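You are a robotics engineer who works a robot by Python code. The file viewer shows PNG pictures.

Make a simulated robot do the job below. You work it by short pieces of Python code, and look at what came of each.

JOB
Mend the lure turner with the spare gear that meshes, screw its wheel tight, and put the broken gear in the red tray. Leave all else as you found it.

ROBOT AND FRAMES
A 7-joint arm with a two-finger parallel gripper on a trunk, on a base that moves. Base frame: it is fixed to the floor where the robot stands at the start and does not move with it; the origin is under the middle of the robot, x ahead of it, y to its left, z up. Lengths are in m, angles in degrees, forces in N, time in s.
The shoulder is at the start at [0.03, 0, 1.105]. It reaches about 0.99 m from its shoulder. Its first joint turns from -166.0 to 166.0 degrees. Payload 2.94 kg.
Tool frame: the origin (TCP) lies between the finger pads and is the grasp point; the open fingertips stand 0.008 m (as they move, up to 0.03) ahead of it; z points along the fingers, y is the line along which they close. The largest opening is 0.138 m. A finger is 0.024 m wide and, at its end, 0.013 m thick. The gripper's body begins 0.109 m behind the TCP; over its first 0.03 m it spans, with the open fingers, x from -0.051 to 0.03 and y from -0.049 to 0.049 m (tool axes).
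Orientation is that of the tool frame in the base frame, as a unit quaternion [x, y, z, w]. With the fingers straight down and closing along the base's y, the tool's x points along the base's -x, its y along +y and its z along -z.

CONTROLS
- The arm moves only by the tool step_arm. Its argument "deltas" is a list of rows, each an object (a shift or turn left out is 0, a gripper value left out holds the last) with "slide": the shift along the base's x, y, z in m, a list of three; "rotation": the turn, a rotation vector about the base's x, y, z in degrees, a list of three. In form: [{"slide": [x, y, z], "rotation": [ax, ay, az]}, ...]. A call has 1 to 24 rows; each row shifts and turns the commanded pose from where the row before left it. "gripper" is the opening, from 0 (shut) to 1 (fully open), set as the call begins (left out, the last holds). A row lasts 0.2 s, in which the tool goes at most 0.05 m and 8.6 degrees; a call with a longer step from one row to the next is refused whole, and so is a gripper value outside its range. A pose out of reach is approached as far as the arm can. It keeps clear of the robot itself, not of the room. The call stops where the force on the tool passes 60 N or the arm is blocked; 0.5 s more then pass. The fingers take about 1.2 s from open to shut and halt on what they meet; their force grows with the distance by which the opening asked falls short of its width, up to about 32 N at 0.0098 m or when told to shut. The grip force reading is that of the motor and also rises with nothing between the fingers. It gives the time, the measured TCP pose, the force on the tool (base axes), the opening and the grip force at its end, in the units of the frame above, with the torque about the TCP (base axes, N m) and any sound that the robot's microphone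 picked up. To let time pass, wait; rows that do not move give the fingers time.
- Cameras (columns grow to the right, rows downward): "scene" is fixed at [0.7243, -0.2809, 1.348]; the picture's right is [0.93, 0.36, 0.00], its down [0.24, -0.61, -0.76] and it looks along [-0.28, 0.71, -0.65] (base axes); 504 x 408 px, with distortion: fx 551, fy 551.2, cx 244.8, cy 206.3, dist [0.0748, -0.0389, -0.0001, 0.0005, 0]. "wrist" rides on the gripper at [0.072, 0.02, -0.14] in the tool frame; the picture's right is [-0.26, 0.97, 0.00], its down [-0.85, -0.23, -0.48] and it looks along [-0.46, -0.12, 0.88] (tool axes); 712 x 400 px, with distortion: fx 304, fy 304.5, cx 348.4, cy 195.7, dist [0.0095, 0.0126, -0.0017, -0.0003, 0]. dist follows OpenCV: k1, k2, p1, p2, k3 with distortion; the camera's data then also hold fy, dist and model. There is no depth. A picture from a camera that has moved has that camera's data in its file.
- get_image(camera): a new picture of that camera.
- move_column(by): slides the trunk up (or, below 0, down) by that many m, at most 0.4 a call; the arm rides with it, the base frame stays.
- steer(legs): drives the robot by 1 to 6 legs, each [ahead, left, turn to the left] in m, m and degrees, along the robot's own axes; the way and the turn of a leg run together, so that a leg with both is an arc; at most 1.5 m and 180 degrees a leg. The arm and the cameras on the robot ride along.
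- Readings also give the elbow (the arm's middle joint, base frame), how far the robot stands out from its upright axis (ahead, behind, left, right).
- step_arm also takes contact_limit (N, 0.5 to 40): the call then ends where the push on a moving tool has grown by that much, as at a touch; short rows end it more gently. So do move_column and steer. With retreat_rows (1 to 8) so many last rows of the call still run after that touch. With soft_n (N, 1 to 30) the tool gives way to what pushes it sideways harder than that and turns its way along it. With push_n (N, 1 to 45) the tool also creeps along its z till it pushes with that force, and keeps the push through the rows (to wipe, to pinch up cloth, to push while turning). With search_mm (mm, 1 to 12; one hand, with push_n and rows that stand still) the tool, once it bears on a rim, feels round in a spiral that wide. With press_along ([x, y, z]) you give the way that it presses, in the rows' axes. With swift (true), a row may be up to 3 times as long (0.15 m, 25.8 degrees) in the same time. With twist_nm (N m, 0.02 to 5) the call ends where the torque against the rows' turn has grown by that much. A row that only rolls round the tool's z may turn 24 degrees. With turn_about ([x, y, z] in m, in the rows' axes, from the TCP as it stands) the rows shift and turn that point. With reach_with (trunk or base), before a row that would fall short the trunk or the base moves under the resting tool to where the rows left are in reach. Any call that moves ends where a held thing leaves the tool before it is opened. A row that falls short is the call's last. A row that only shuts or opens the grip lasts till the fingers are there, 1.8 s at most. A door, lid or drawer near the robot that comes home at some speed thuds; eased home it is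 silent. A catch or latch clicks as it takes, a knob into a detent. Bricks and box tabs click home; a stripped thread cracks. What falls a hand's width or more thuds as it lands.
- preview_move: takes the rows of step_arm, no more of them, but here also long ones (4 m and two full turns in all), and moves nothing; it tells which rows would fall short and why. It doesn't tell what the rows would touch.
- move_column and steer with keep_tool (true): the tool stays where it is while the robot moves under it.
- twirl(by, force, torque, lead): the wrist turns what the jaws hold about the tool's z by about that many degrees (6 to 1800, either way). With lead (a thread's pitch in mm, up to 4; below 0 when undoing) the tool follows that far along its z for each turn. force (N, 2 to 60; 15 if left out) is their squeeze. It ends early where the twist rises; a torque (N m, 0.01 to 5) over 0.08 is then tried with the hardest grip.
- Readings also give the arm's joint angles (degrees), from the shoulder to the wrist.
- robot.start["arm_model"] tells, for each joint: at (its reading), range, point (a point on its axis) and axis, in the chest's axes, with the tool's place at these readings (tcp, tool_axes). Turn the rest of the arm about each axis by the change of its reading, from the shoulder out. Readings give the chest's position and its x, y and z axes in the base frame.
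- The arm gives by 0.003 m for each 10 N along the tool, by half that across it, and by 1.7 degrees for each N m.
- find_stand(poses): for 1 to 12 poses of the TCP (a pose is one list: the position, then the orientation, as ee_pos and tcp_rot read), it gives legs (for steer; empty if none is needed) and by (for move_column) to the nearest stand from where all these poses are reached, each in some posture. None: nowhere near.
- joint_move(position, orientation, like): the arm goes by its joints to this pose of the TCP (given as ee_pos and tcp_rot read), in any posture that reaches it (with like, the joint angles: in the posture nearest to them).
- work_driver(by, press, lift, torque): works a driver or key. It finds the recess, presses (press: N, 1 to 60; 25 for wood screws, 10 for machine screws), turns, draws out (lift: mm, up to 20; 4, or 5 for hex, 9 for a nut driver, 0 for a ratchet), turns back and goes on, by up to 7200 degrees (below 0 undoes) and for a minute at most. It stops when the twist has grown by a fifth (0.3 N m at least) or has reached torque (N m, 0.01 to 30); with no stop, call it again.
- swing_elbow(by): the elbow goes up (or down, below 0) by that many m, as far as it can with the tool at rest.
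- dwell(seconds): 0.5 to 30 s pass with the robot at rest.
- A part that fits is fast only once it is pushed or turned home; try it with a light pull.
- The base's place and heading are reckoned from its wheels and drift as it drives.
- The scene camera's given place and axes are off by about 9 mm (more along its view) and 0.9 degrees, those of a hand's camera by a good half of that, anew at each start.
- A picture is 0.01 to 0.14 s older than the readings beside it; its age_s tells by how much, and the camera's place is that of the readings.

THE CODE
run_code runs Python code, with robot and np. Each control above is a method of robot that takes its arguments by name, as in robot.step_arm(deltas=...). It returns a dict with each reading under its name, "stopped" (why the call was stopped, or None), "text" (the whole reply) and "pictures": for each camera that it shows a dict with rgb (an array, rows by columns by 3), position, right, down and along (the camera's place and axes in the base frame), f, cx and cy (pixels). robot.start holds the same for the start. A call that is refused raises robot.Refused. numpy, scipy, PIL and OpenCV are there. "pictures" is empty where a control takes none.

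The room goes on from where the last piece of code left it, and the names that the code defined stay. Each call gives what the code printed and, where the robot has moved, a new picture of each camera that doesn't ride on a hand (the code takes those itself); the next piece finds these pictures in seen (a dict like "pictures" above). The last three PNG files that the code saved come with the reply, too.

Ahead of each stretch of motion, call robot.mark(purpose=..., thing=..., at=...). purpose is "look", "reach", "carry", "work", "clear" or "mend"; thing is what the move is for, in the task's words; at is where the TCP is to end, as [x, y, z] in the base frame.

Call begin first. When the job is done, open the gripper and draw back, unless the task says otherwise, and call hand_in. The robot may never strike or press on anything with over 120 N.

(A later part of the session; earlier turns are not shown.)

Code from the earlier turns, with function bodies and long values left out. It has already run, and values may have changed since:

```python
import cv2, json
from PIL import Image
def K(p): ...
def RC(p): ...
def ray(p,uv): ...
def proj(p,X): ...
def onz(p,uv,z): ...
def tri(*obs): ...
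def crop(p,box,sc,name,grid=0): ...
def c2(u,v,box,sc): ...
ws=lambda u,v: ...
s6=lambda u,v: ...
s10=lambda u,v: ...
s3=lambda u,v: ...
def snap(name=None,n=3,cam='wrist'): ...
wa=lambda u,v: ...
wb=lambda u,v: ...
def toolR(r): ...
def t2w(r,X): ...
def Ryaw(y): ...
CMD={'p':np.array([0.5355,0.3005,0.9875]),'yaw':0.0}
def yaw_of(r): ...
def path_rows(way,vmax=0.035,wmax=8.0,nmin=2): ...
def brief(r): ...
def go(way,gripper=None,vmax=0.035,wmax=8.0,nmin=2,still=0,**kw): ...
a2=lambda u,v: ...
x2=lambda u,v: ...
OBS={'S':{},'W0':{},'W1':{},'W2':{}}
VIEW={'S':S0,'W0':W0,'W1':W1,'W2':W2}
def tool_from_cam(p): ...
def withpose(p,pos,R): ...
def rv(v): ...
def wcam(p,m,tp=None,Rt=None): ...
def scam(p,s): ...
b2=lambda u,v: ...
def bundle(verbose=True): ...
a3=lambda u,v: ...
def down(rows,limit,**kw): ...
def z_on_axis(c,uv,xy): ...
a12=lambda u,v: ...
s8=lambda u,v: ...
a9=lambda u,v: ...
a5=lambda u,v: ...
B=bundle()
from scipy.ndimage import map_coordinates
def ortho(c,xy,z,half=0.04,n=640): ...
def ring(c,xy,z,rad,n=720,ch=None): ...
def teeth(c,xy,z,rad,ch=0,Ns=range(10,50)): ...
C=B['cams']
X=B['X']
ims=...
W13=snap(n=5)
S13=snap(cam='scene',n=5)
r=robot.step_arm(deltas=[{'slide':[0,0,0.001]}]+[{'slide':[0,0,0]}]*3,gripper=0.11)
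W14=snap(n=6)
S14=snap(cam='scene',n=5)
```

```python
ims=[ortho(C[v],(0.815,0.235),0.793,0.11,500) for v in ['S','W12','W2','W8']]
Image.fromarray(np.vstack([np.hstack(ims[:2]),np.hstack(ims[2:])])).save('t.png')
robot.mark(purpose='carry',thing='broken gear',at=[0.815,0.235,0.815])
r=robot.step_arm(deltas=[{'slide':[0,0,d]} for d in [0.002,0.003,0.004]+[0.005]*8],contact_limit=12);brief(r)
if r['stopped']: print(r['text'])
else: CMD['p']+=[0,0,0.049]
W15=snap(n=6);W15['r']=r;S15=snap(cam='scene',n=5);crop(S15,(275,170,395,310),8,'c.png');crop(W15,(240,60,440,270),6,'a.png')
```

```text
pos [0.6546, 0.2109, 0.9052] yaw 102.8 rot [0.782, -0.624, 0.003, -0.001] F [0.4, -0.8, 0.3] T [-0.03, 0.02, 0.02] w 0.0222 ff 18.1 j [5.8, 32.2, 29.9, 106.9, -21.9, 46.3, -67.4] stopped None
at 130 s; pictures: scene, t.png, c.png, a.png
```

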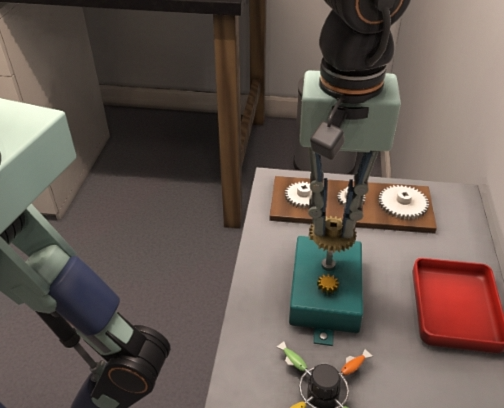

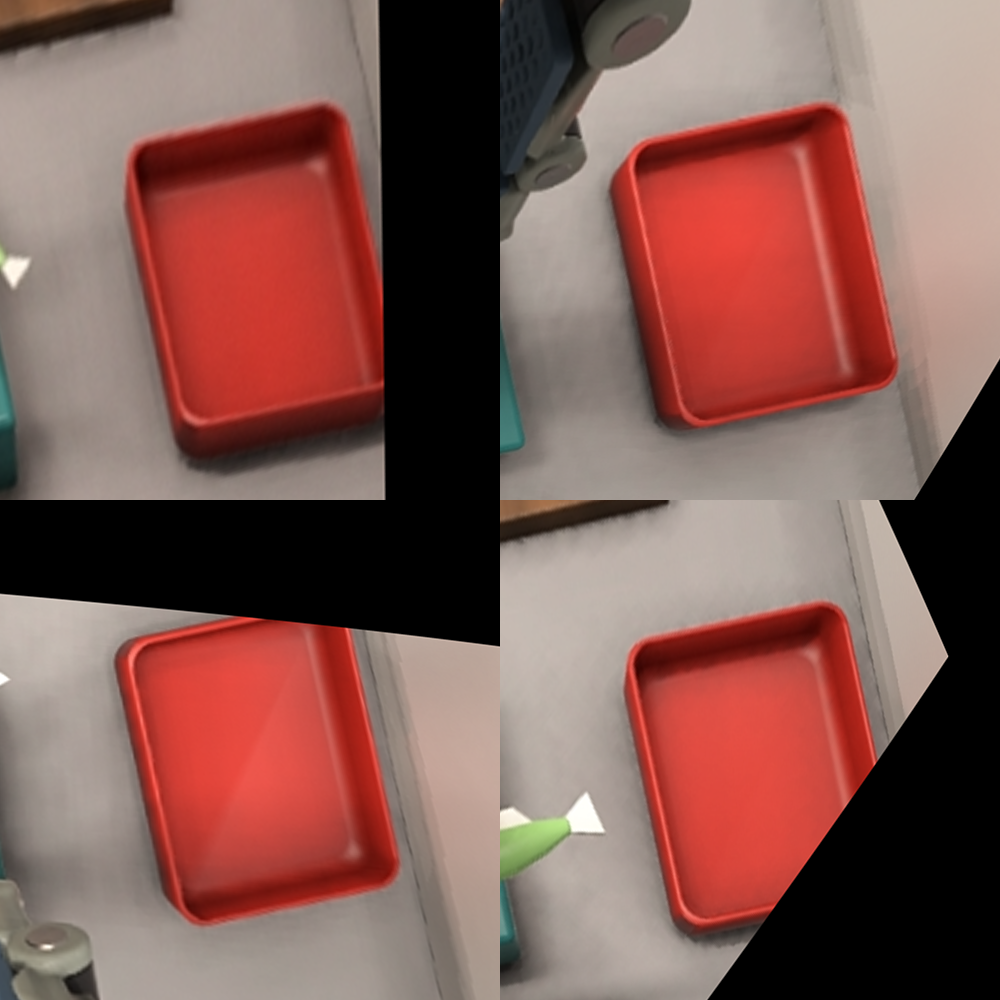

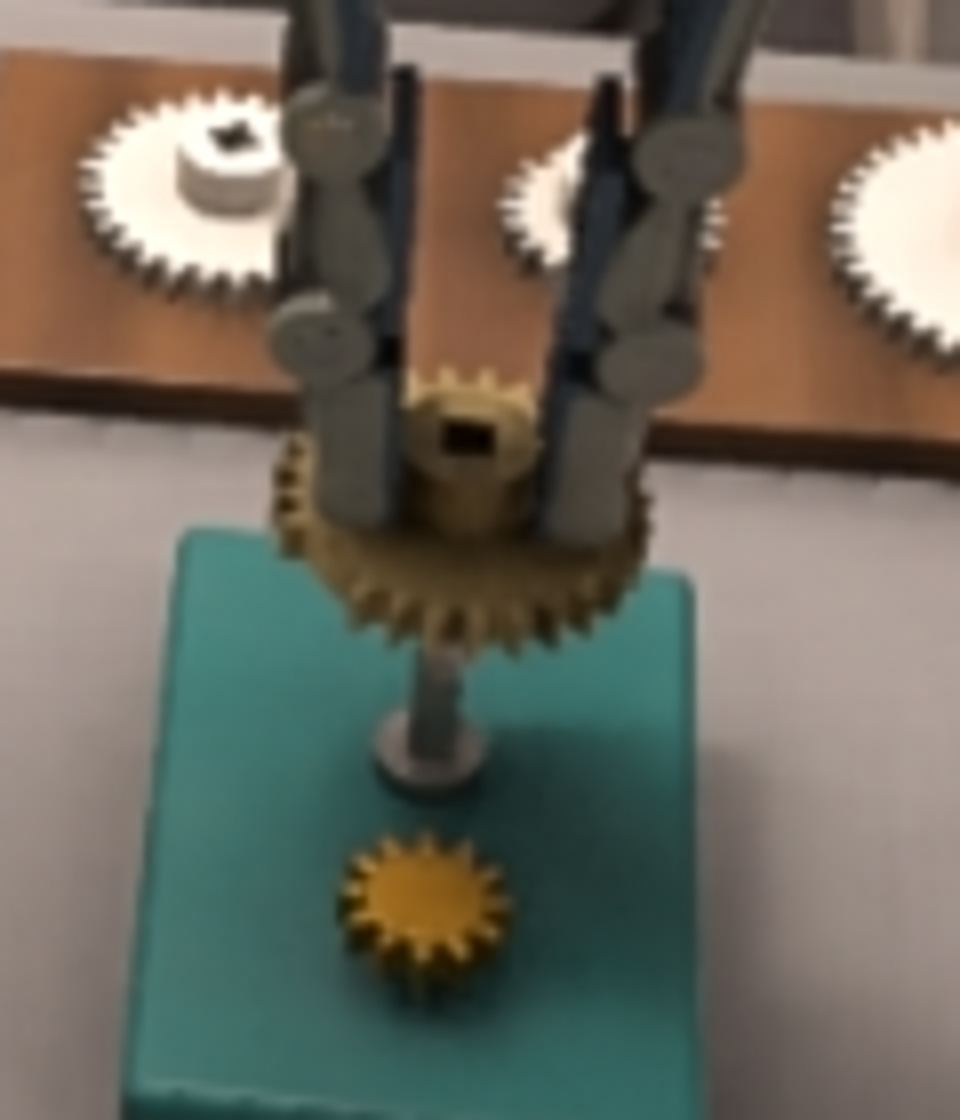

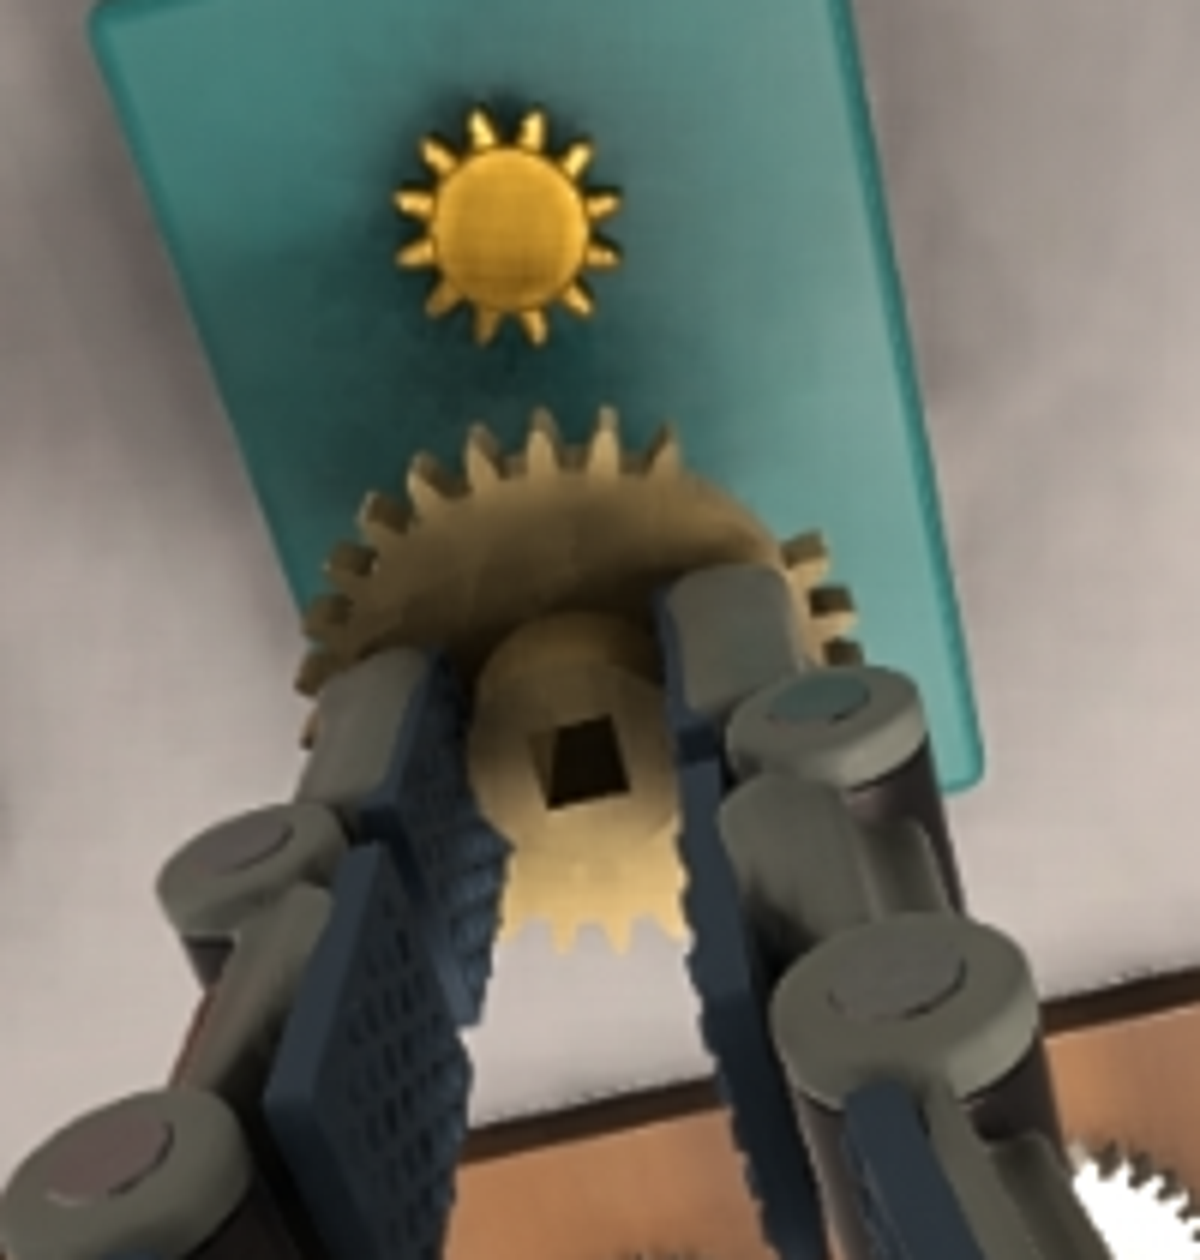

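```python
U=np.array([np.cos(np.radians(11.8)),np.sin(np.radians(11.8)),0]);V=np.array([-U[1],U[0],0]);TC=np.array([0.8203,0.229,0.77])
for nm,c,uv,z in [('edge W2',C['W2'],x2(1150,488),0.768),('edge W2b',C['W2'],x2(1178,150),0.768),('edge W1',C['W1'],x2(1048,537),0.768),('edge W1b',C['W1'],x2(498,722),0.768),('edge S',C['S'],s3(1440,553),0.768),('skirt S floor',C['S'],s3(1143,520),0.0),('skirt S top',C['S'],s3(1170,520),0.1),('skirt top2',C['S'],s3(1157,310),0.1),('skirt W9',C['W9'],x2(452,0),0.1),('skirt W9 floor',C['W9'],x2(490,0),0.0)]:
    q=onz(c,uv,z);print(nm,q,'u',(q-TC)@U,'v',(q-TC)@V)
print(robot.preview_move(deltas=[{'slide':[0.16,0.016,-0.02]},{'slide':[0,0,-0.075]}])['text'])
```

```text
edge W2 [0.9432 0.0107 0.768 ] u 0.07561193334257328 v -0.23885101423347482
edge W2b [0.9    0.2244 0.768 ] u 0.07709593655797294 v -0.02077362503217597
edge W1 [0.8414 0.506  0.768 ] u 0.07729507121939518 v 0.26681201443939767
edge W1b [0.9376 0.0068 0.768 ] u 0.06936261031515903 v -0.24150998616002764
edge S [0.8395 0.5099 0.768 ] u 0.07622543457637916 v 0.2710234438014519
skirt S floor [0.6226 1.5061 0.    ] u 0.06763243669235677 v 1.2905421638363883
skirt S top [0.661 1.384 0.1  ] u 0.0802585197801462 v 1.163144595042586
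skirt top2 [0.5643 1.8665 0.1   ] u 0.0842246704333165 v 1.6552196250250224
skirt W9 [ 0.9762 -0.1055  0.1   ] u 0.08423073535245124 v -0.359353240151103
skirt W9 floor [ 0.9575 -0.1125  0.    ] u 0.0644976015210434 v -0.36232714600889127
every row is in reach
at 130 s; pictures: scene
```

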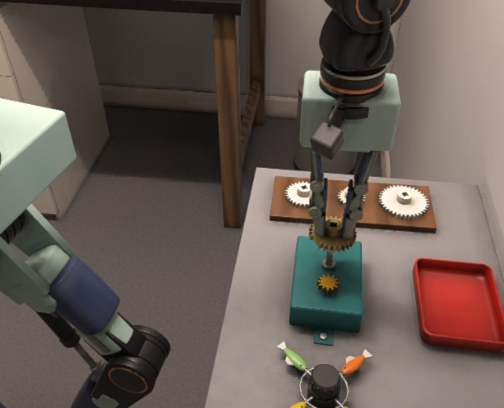

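```python
tp=TC-0.005*U
r=go([([0.70,0.215,0.908],102.6),([0.79,0.226,0.885],102.6),([tp[0],tp[1],0.86],102.6),([tp[0],tp[1],0.826],102.6)],vmax=0.026)
W16=snap('w.png',n=3);W16['r']=r
r=down([0.003,0.002]+[0.0015]*12,3.0);print(r['text'])
S16=snap(cam='scene',n=3);crop(S16,(380,200,504,370),6,'c.png')
```

```text
pos [0.816, 0.2279, 0.8261] yaw 102.8 rot [0.781, -0.624, 0.002, -0.002] F [-1.4, -1.0, 0.2] T [0.01, -0.01, -0.01] w 0.0222 ff 17.1 j [-1.5, 60.7, 25.1, 65.9, -25.9, 58.2, -74.3] stopped None
pos [0.816, 0.2267, 0.8135] yaw 102.8 rot [0.781, -0.624, 0.002, -0.002] F [0.4, 0.2, 0.2] T [0.0, 0.03, -0.03] w 0.0222 ff 17.4 j [-1.7, 61.8, 24.7, 65.9, -26.1, 57.0, -74.2] stopped stopped in row 9: the force on the tool changed by as much as was asked; the commanded pose now lies on the row's line, as far along as the tool got
time_s: 135.4
ee_pos: [0.816, 0.2267, 0.8135]
tcp_rot: [0.781, -0.624, 0.002, -0.002]
ft_force: [0.4, 0.2, 0.2]
ft_torque: [0.0, 0.03, -0.03]
gripper_width: 0.0222
finger_force: 17.4
joint angles: [-1.7, 61.8, 24.7, 65.9, -26.1, 57.0, -74.2]
elbow: [0.5325, 0.0904, 1.2483]
joints allow a turn about the tool's z of: [280.0, -110.0]
trunk travel left (down, up): [-0.325, 0.128]
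robot x, y, heading: [0.174, 0.0701, 0.1]
stands out: [0.696, 0.283, 0.283, 0.283]
chest position: [0.1708, 0.0696, 1.1053]
chest axes: [[1.0, -0.0021, 0.0], [0.0021, 1.0, 0.0], [0.0, 0.0, 1.0]]
stopped in row 9: the force on the tool changed by as much as was asked; the commanded pose now lies on the row's line, as far along as the tool got
at 135 s; pictures: scene, w.png, c.png
```

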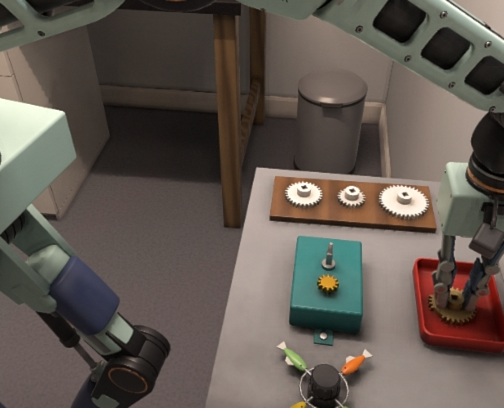

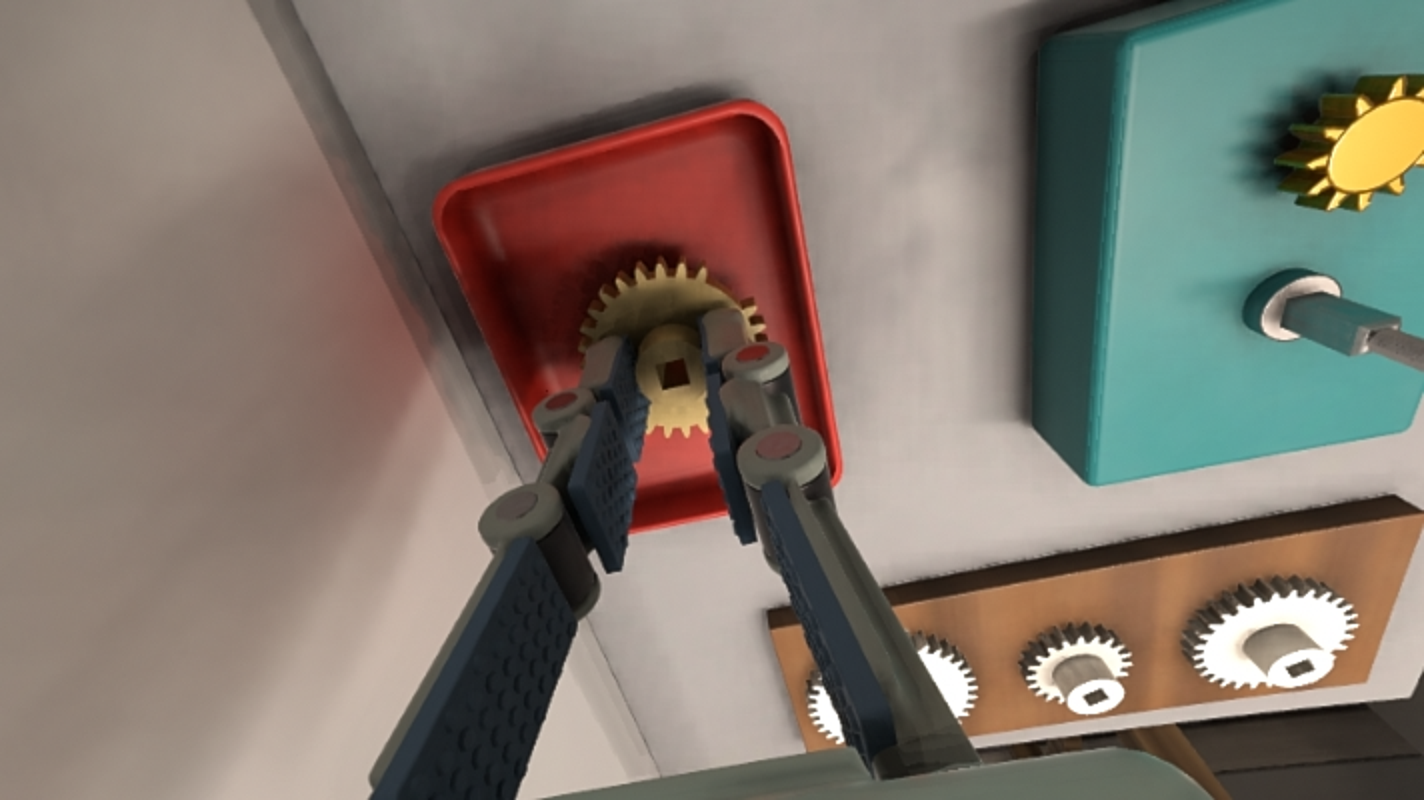

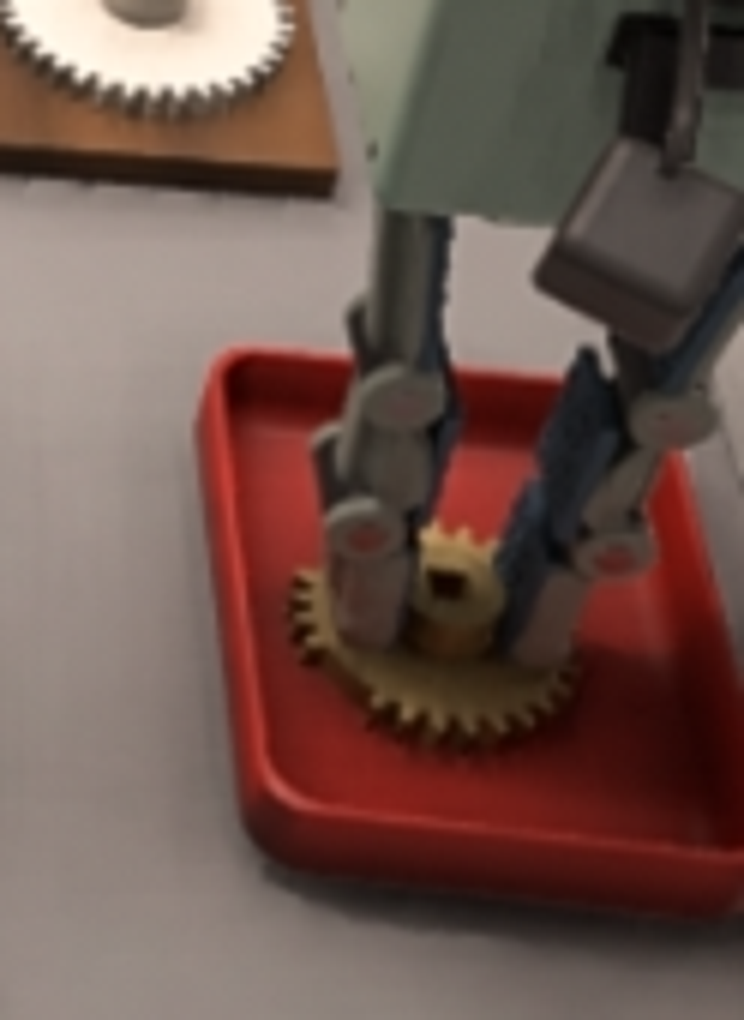

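```python
robot.mark(purpose='clear',thing='broken gear',at=[tp[0],tp[1],0.855])
r=robot.step_arm(deltas=[{'slide':[0,0,0]}],gripper=0.26);brief(r)
r=go([([tp[0],tp[1],0.845],102.6)],vmax=0.02)
robot.mark(purpose='reach',thing='spare gear that meshes',at=[0.577,0.369,0.821])
r=go([([0.78,0.25,0.872],106),([0.61,0.35,0.872],126),([0.577,0.369,0.858],129.2)],vmax=0.035)
W17=snap('w.png',n=6);W17['r']=r;S17=snap(cam='scene',n=6);crop(S17,(260,130,504,370),5,'c.png');crop(W17,(240,60,440,270),6,'a.png')
```

```text
pos [0.8159, 0.2267, 0.8134] yaw 102.8 rot [0.781, -0.624, 0.002, -0.002] F [0.1, -0.6, -0.1] T [-0.01, 0.03, -0.02] w 0.036 ff 0.0 j [-1.7, 61.8, 24.7, 65.9, -26.1, 57.0, -74.2] stopped None
pos [0.8151, 0.2272, 0.8448] yaw 102.8 rot [0.781, -0.624, 0.002, -0.002] F [-0.2, 0.1, -0.5] T [-0.02, -0.02, 0.03] w 0.036 ff 0.0 j [-1.2, 58.8, 25.4, 66.4, -25.3, 59.6, -74.5] stopped None
pos [0.577, 0.3664, 0.8569] yaw 129.2 rot [0.904, -0.429, 0.001, -0.003] F [-0.7, -0.1, -0.4] T [-0.01, -0.04, 0.01] w 0.036 ff 0.0 j [-13.6, 39.2, 32.2, 106.9, -30.1, 42.2, -66.7] stopped None
at 139 s; pictures: scene, w.png, c.png, a.png
```

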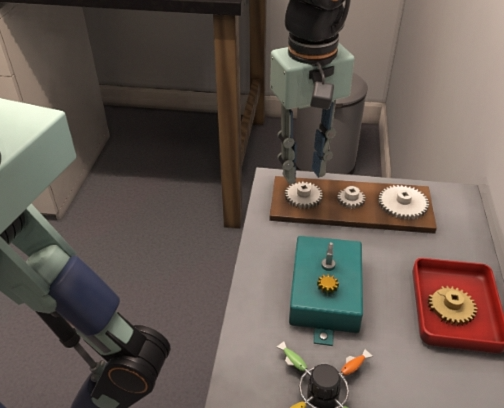

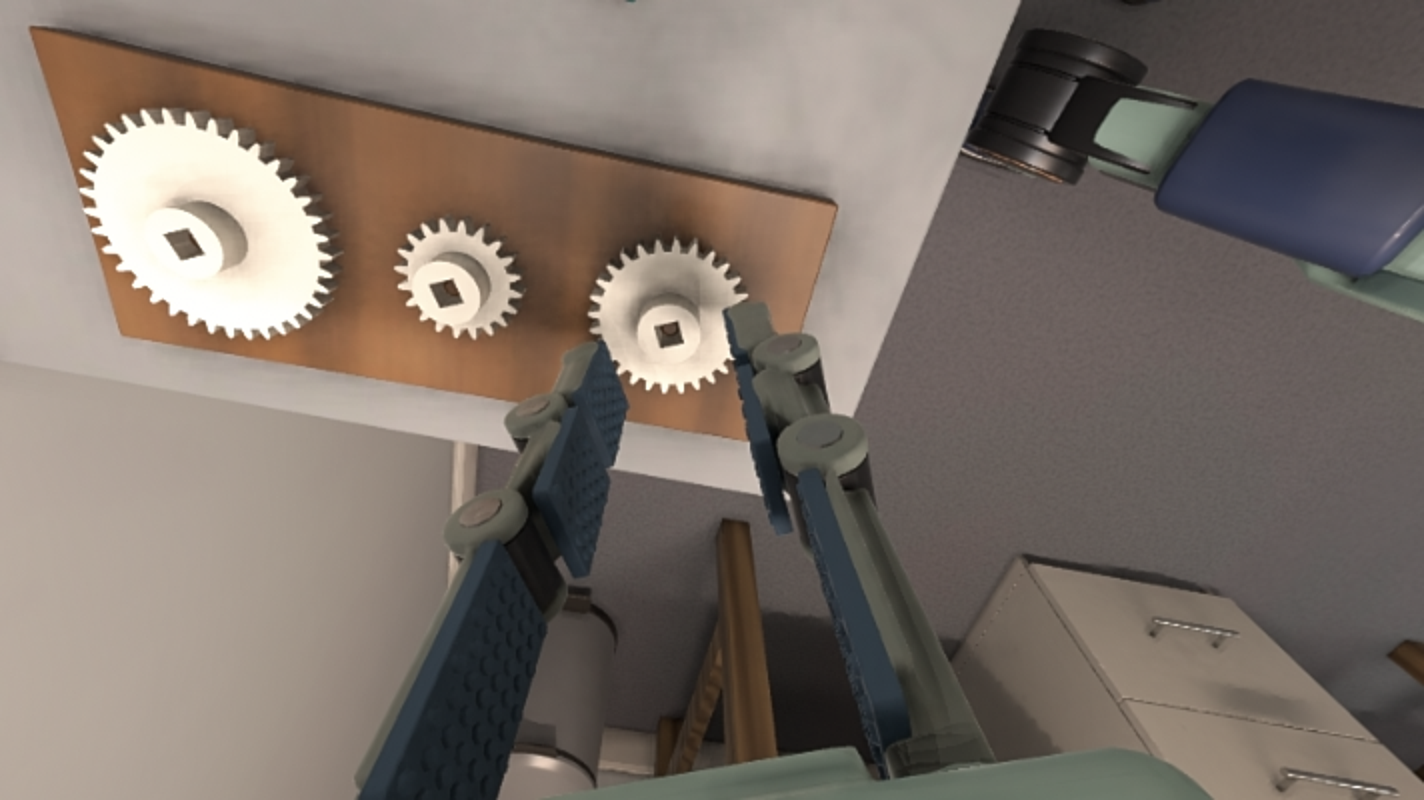

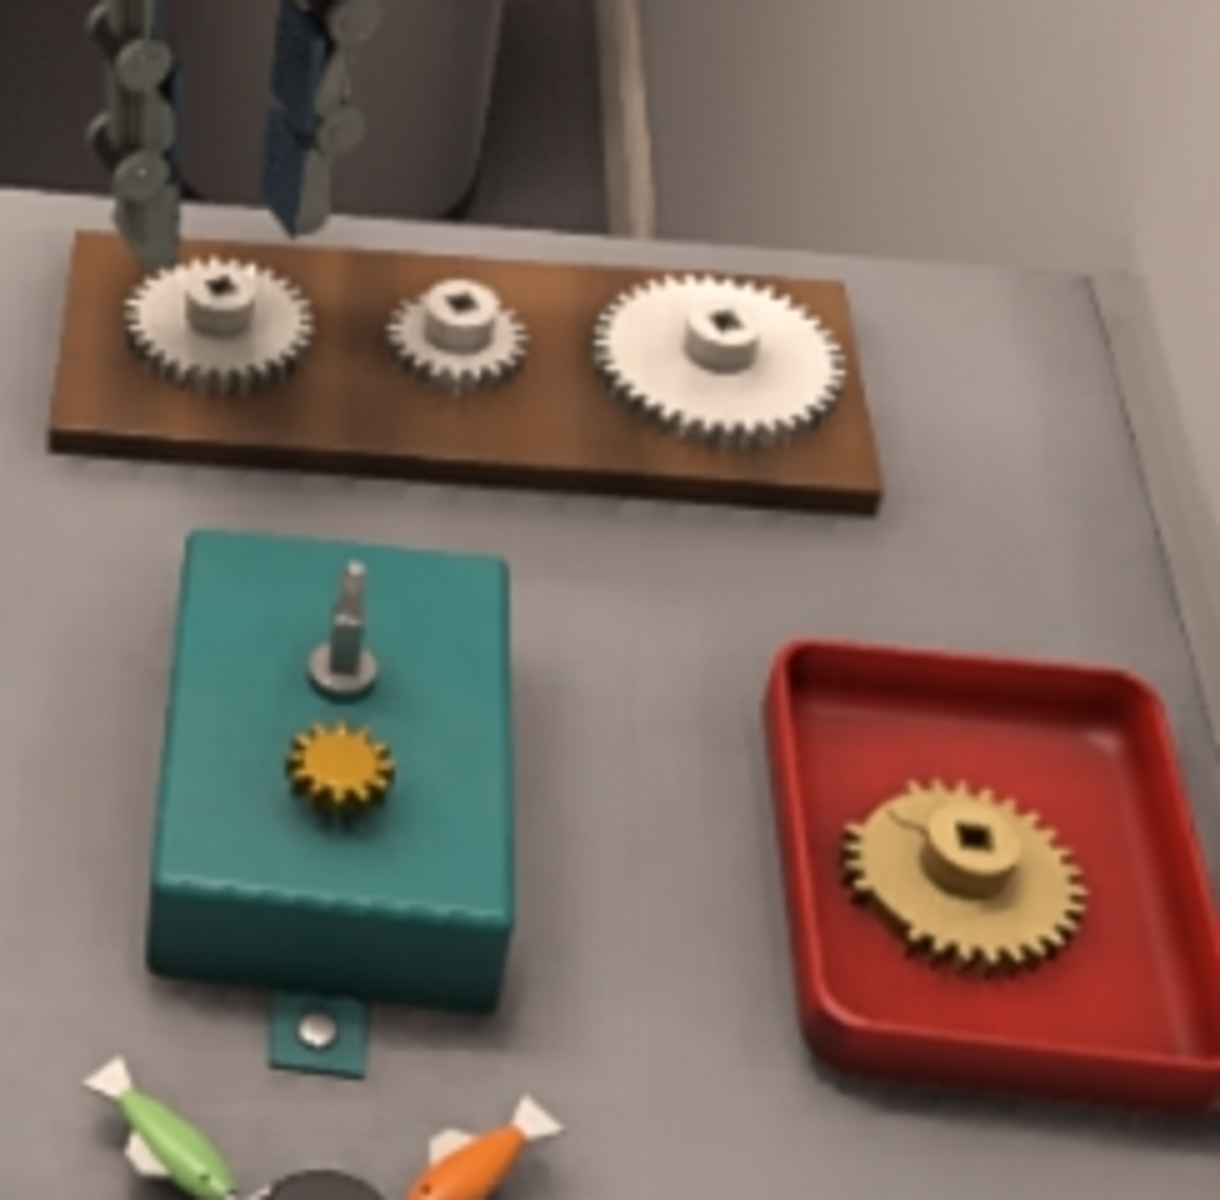

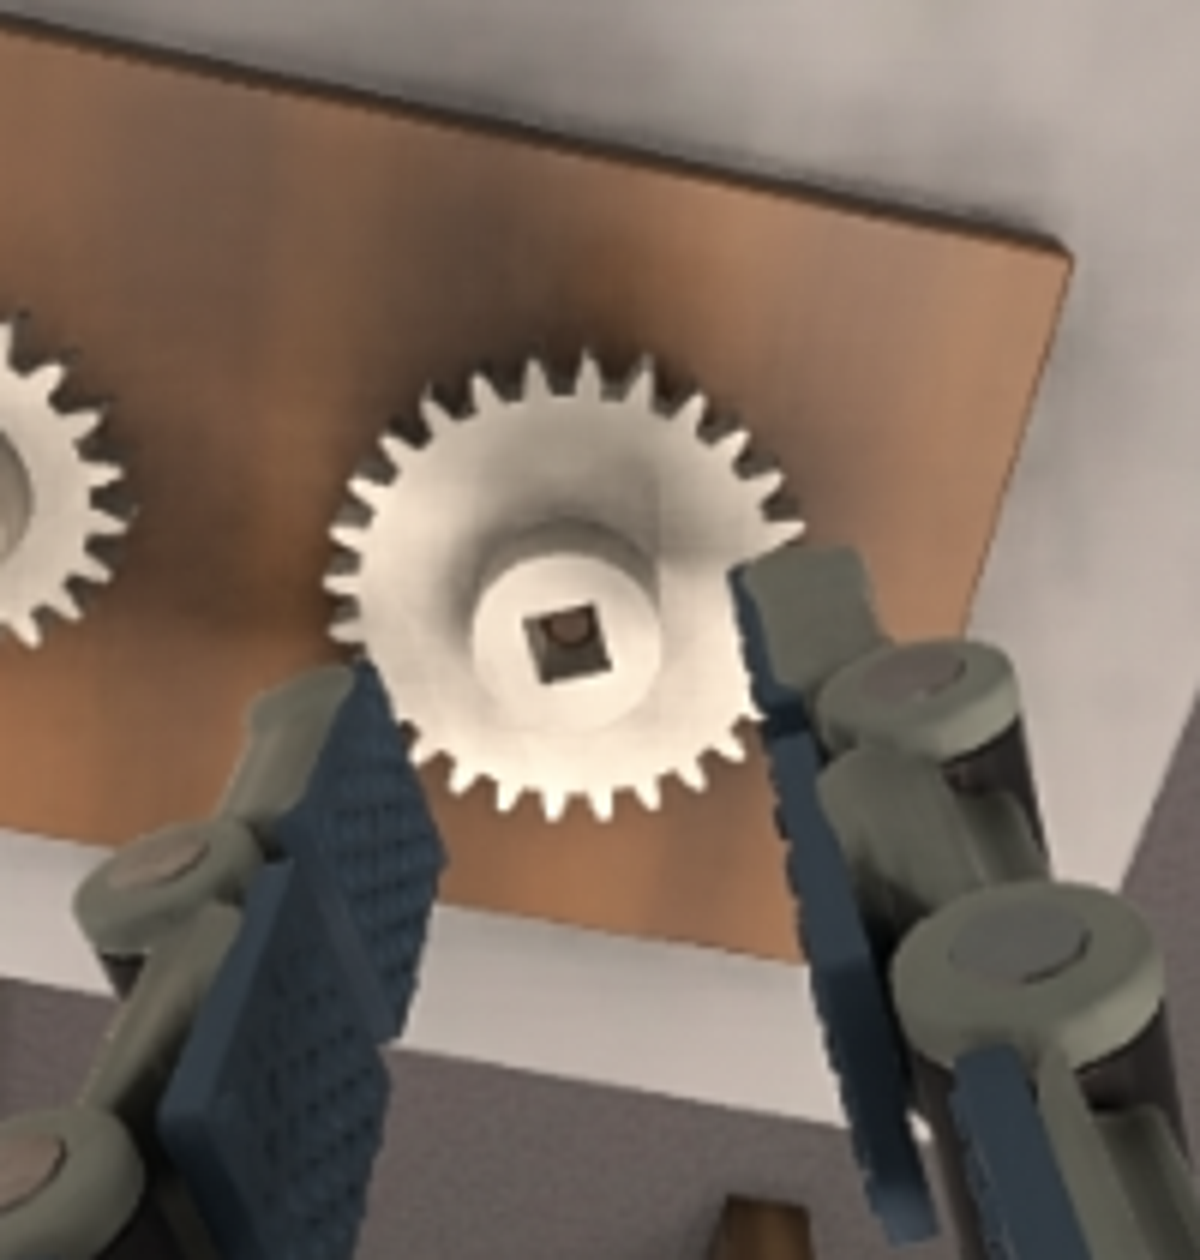

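```python
a6=lambda u,v:c2(u,v,(240,60),6)
VIEW['W17']=W17;VIEW['W14']=W14;VIEW['W16']=W16;VIEW['W15']=W15
OBS['W17']={'g1hole':a6(568,643),'g2hole':x2(445.5,292.5),'g3hole':x2(183.5,243),'board_fl':a6(1075,262),'board_fr':x2(30,27),'board_br':x2(122,335)}
OBS['W14']={'pin':a6(473,322),'stud':a6(578,835),'bore':a6(579,762)}
OBS['W15']={'pin':a6(510,229)}
OBS['W16']={'g1hole':x2(1299,668),'g2hole':x2(1096,695),'board_fl':x2(1424,516),'board_bl':x2(1367,681),'board_fr':x2(769,628),'tc1':x2(1412,697)}
OBS['W16'].pop('board_fl')
B=bundle(False);C=B['cams'];X=B['X'];print(B['m'],B['tz'])
for k in ['g1hole','stud','bore','pin','knobtop']: print(k,X[k])
for v,k in [('W17','g1hole'),('W14','bore'),('W14','stud'),('W3','knobtop')]:
    tp_,Rt=B['tools'][v];print(v,tp_,Rt[:,2],'in tool',Rt.T@(X[k]-tp_),'world',X[k]-tp_)
for rad in [0.027,0.028]: print(teeth(C['W17'],X['g1hole'],X['g1hole'][2]-0.012,rad,2),teeth(C['W12'],X['bore'],X['bore'][2]-0.012,rad,0),teeth(C['W14'],X['bore'],X['bore'][2]-0.012,rad,0,[28]))
print(CMD)
```

```text
[ 0.0034  0.006   0.0006 -0.0103  0.     -0.0024] [0.008  0.029  0.0289]
g1hole [0.578  0.3695 0.7998]
stud [0.6543 0.211  0.8491]
bore [0.6544 0.2107 0.8345]
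pin [0.6624 0.1709 0.8225]
knobtop [0.6537 0.2111 0.8749]
W17 [0.5765 0.3664 0.8547] [ 0.0063  0.003  -1.    ] in tool [-0.0016 -0.0027  0.0548] world [ 0.0015  0.0031 -0.0548]
W14 [0.6545 0.2111 0.8542] [ 0.0065 -0.0017 -0.9999] in tool [0.0004 0.0003 0.0197] world [-0.     -0.0004 -0.0197]
W14 [0.6545 0.2111 0.8542] [ 0.0065 -0.0017 -0.9999] in tool [0.0001 0.0002 0.005 ] world [-0.0002 -0.0001 -0.005 ]
W3 [0.653  0.212  0.8891] [-0.0033 -0.0006 -1.    ] in tool [-0.001   0.0006  0.0142] world [ 0.0007 -0.0009 -0.0142]
(28, np.float64(33.1), np.float64(5.67)) (28, np.float64(29.0), np.float64(5.14)) (28, np.float64(14.5), np.float64(5.29))
(28, np.float64(31.5), np.float64(5.68)) (28, np.float64(27.3), np.float64(5.07)) (28, np.float64(14.0), np.float64(5.16))
{'p': array([0.577, 0.369, 0.858]), 'yaw': np.float64(129.2)}
at 139 s; pictures: none, as the robot has not moved
```

```python
r=go([([0.5778,0.3702,0.84],129.2),([0.5778,0.3702,0.8228],129.2)],vmax=0.011)
W18=snap(n=5);W18['r']=r;crop(W18,(240,60,440,270),6,'a.png');S18=snap(cam='scene',n=5);crop(S18,(260,130,360,230),9,'c.png')
```

```text
pos [0.5774, 0.3686, 0.8224] yaw 129.2 rot [0.904, -0.429, 0.0, -0.002] F [0.0, -0.5, -0.8] T [-0.02, -0.05, 0.0] w 0.036 ff 0.1 j [-15.7, 43.2, 29.7, 106.2, -32.5, 38.9, -64.8] stopped None
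at 141 s; pictures: scene, a.png, c.png
```

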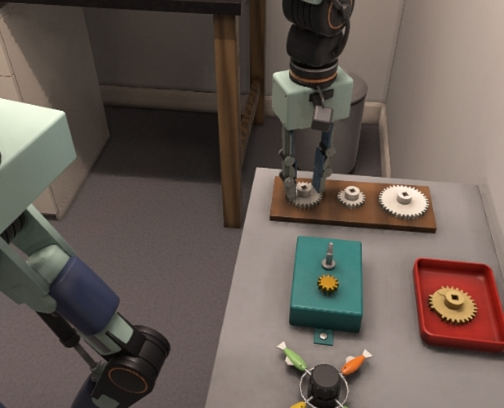

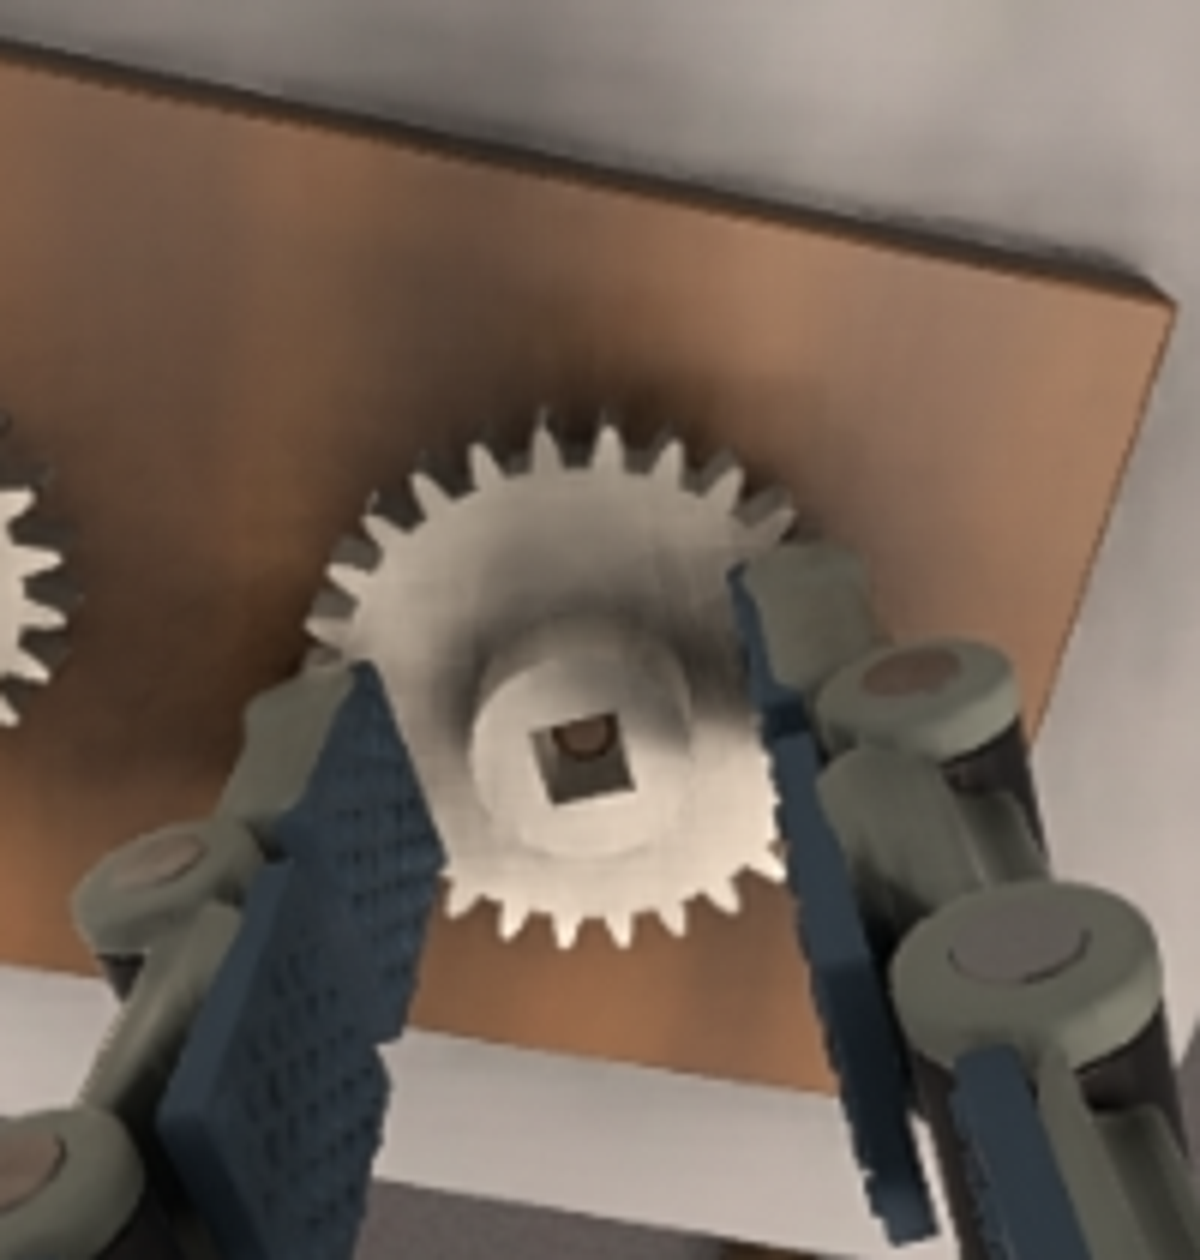

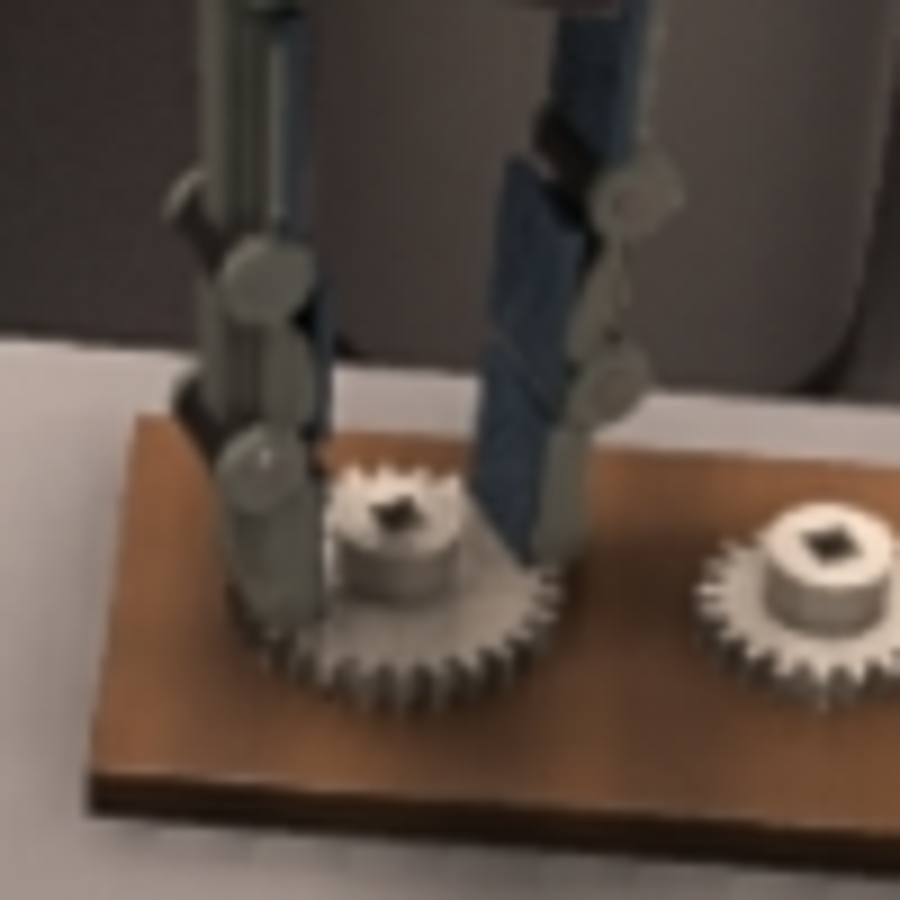

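```python
r=robot.step_arm(deltas=[{'slide':[0,0,0]}]*3,gripper=0.09);brief(r)
W19=snap(n=5);W19['r']=r
robot.mark(purpose='carry',thing='spare gear that meshes',at=[0.654,0.211,0.855])
r=robot.step_arm(deltas=[{'slide':[0,0,d]} for d in [0.003,0.004]+[0.005]*3],contact_limit=12);brief(r)
assert not r['stopped'];CMD['p']+=[0,0,0.022]
r=go([([0.585,0.355,0.885],126),([0.615,0.29,0.91],115),([0.6538,0.2114,0.91],102.6),([0.6538,0.2114,0.901],102.6)],vmax=0.022)
W20=snap(n=6);W20['r']=r;S20=snap(cam='scene',n=6);crop(S20,(275,170,395,310),8,'c.png');crop(W20,(240,60,440,270),6,'a.png')
```

```text
pos [0.5773, 0.3685, 0.8223] yaw 129.2 rot [0.904, -0.429, 0.0, -0.002] F [-0.7, -0.5, 0.5] T [-0.01, 0.04, 0.02] w 0.0223 ff 28.2 j [-15.7, 43.2, 29.7, 106.2, -32.5, 38.9, -64.8] stopped None
pos [0.5788, 0.3696, 0.8449] yaw 129.2 rot [0.903, -0.429, 0.001, -0.003] F [1.3, -0.1, 0.1] T [0.0, 0.0, 0.02] w 0.0223 ff 28.2 j [-14.4, 40.8, 31.3, 106.3, -30.9, 41.2, -66.1] stopped None
pos [0.6543, 0.2112, 0.8997] yaw 102.5 rot [0.78, -0.626, 0.001, -0.003] F [0.4, -0.1, -0.5] T [-0.02, 0.01, -0.01] w 0.0223 ff 27.9 j [4.6, 32.3, 28.1, 106.9, -20.6, 45.6, -68.3] stopped None
at 146 s; pictures: scene, c.png, a.png
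```

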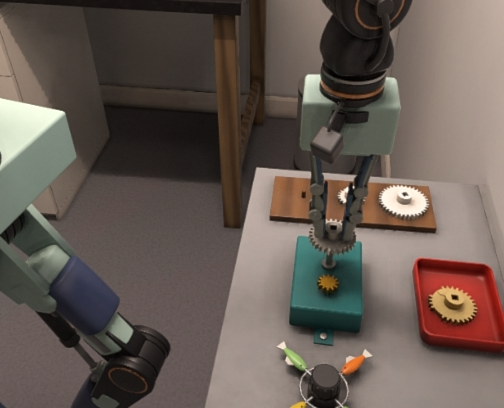

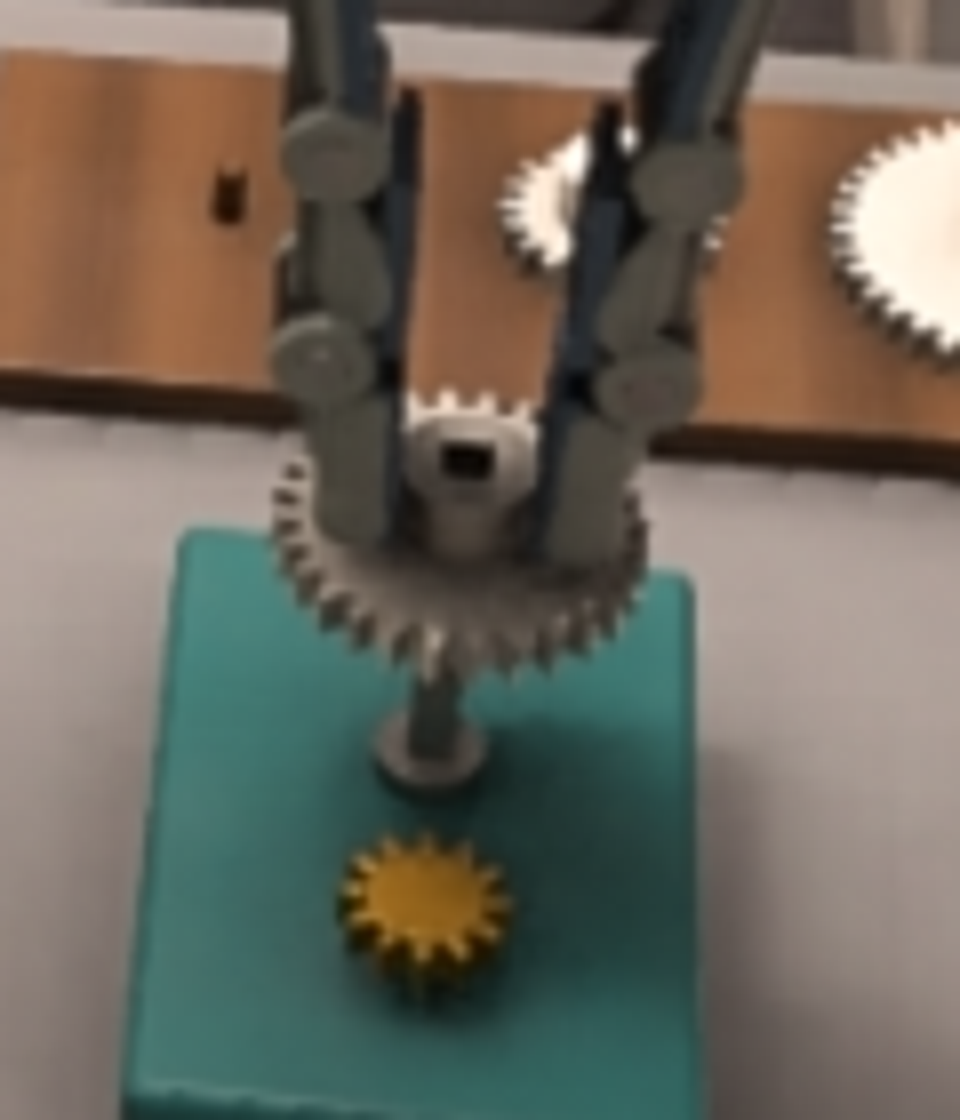

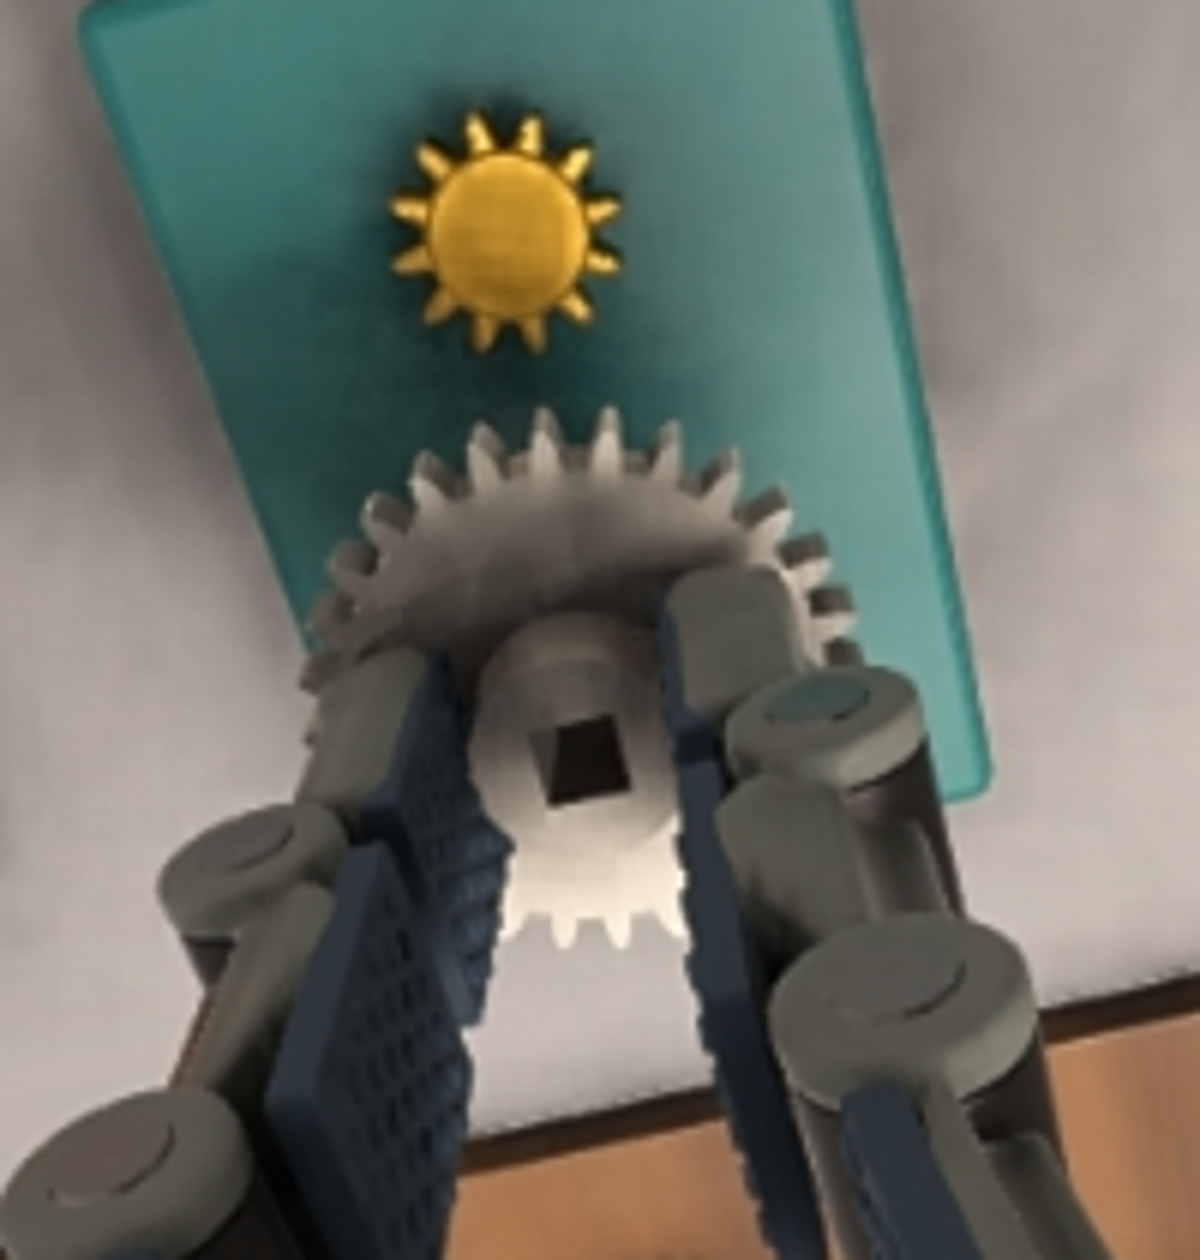

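```python
r=down([0.003]*7+[0.002]*11+[0.0015]*5,5.0);print(r['text'])
W21=snap(n=6);W21['r']=r;S21=snap(cam='scene',n=6);crop(S21,(275,190,395,310),8,'c.png');crop(W21,(240,60,440,270),6,'a.png')
```

```text
pos [0.6541, 0.2109, 0.8556] yaw 102.7 rot [0.781, -0.625, 0.001, -0.003] F [-0.6, 0.1, 0.0] T [0.02, 0.03, 0.03] w 0.0223 ff 27.8 j [2.5, 36.9, 25.5, 107.9, -23.6, 40.0, -66.0] stopped stopped in row 22: the force on the tool changed by as much as was asked; the commanded pose now lies on the row's line, as far along as the tool got
time_s: 150.7
ee_pos: [0.6541, 0.2109, 0.8556]
tcp_rot: [0.781, -0.625, 0.001, -0.003]
ft_force: [-0.6, 0.1, 0.0]
ft_torque: [0.02, 0.03, 0.03]
gripper_width: 0.0223
finger_force: 27.8
joint angles: [2.5, 36.9, 25.5, 107.9, -23.6, 40.0, -66.0]
elbow: [0.4454, 0.0715, 1.3735]
joints allow a turn about the tool's z of: [310.0, -140.0]
trunk travel left (down, up): [-0.325, 0.128]
robot x, y, heading: [0.174, 0.0701, 0.1]
stands out: [0.534, 0.283, 0.283, 0.283]
chest position: [0.1708, 0.0696, 1.1053]
chest axes: [[1.0, -0.0021, 0.0], [0.0021, 1.0, 0.0], [0.0, 0.0, 1.0]]
stopped in row 22: the force on the tool changed by as much as was asked; the commanded pose now lies on the row's line, as far along as the tool got
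at 151 s; pictures: scene, c.png, a.png
```

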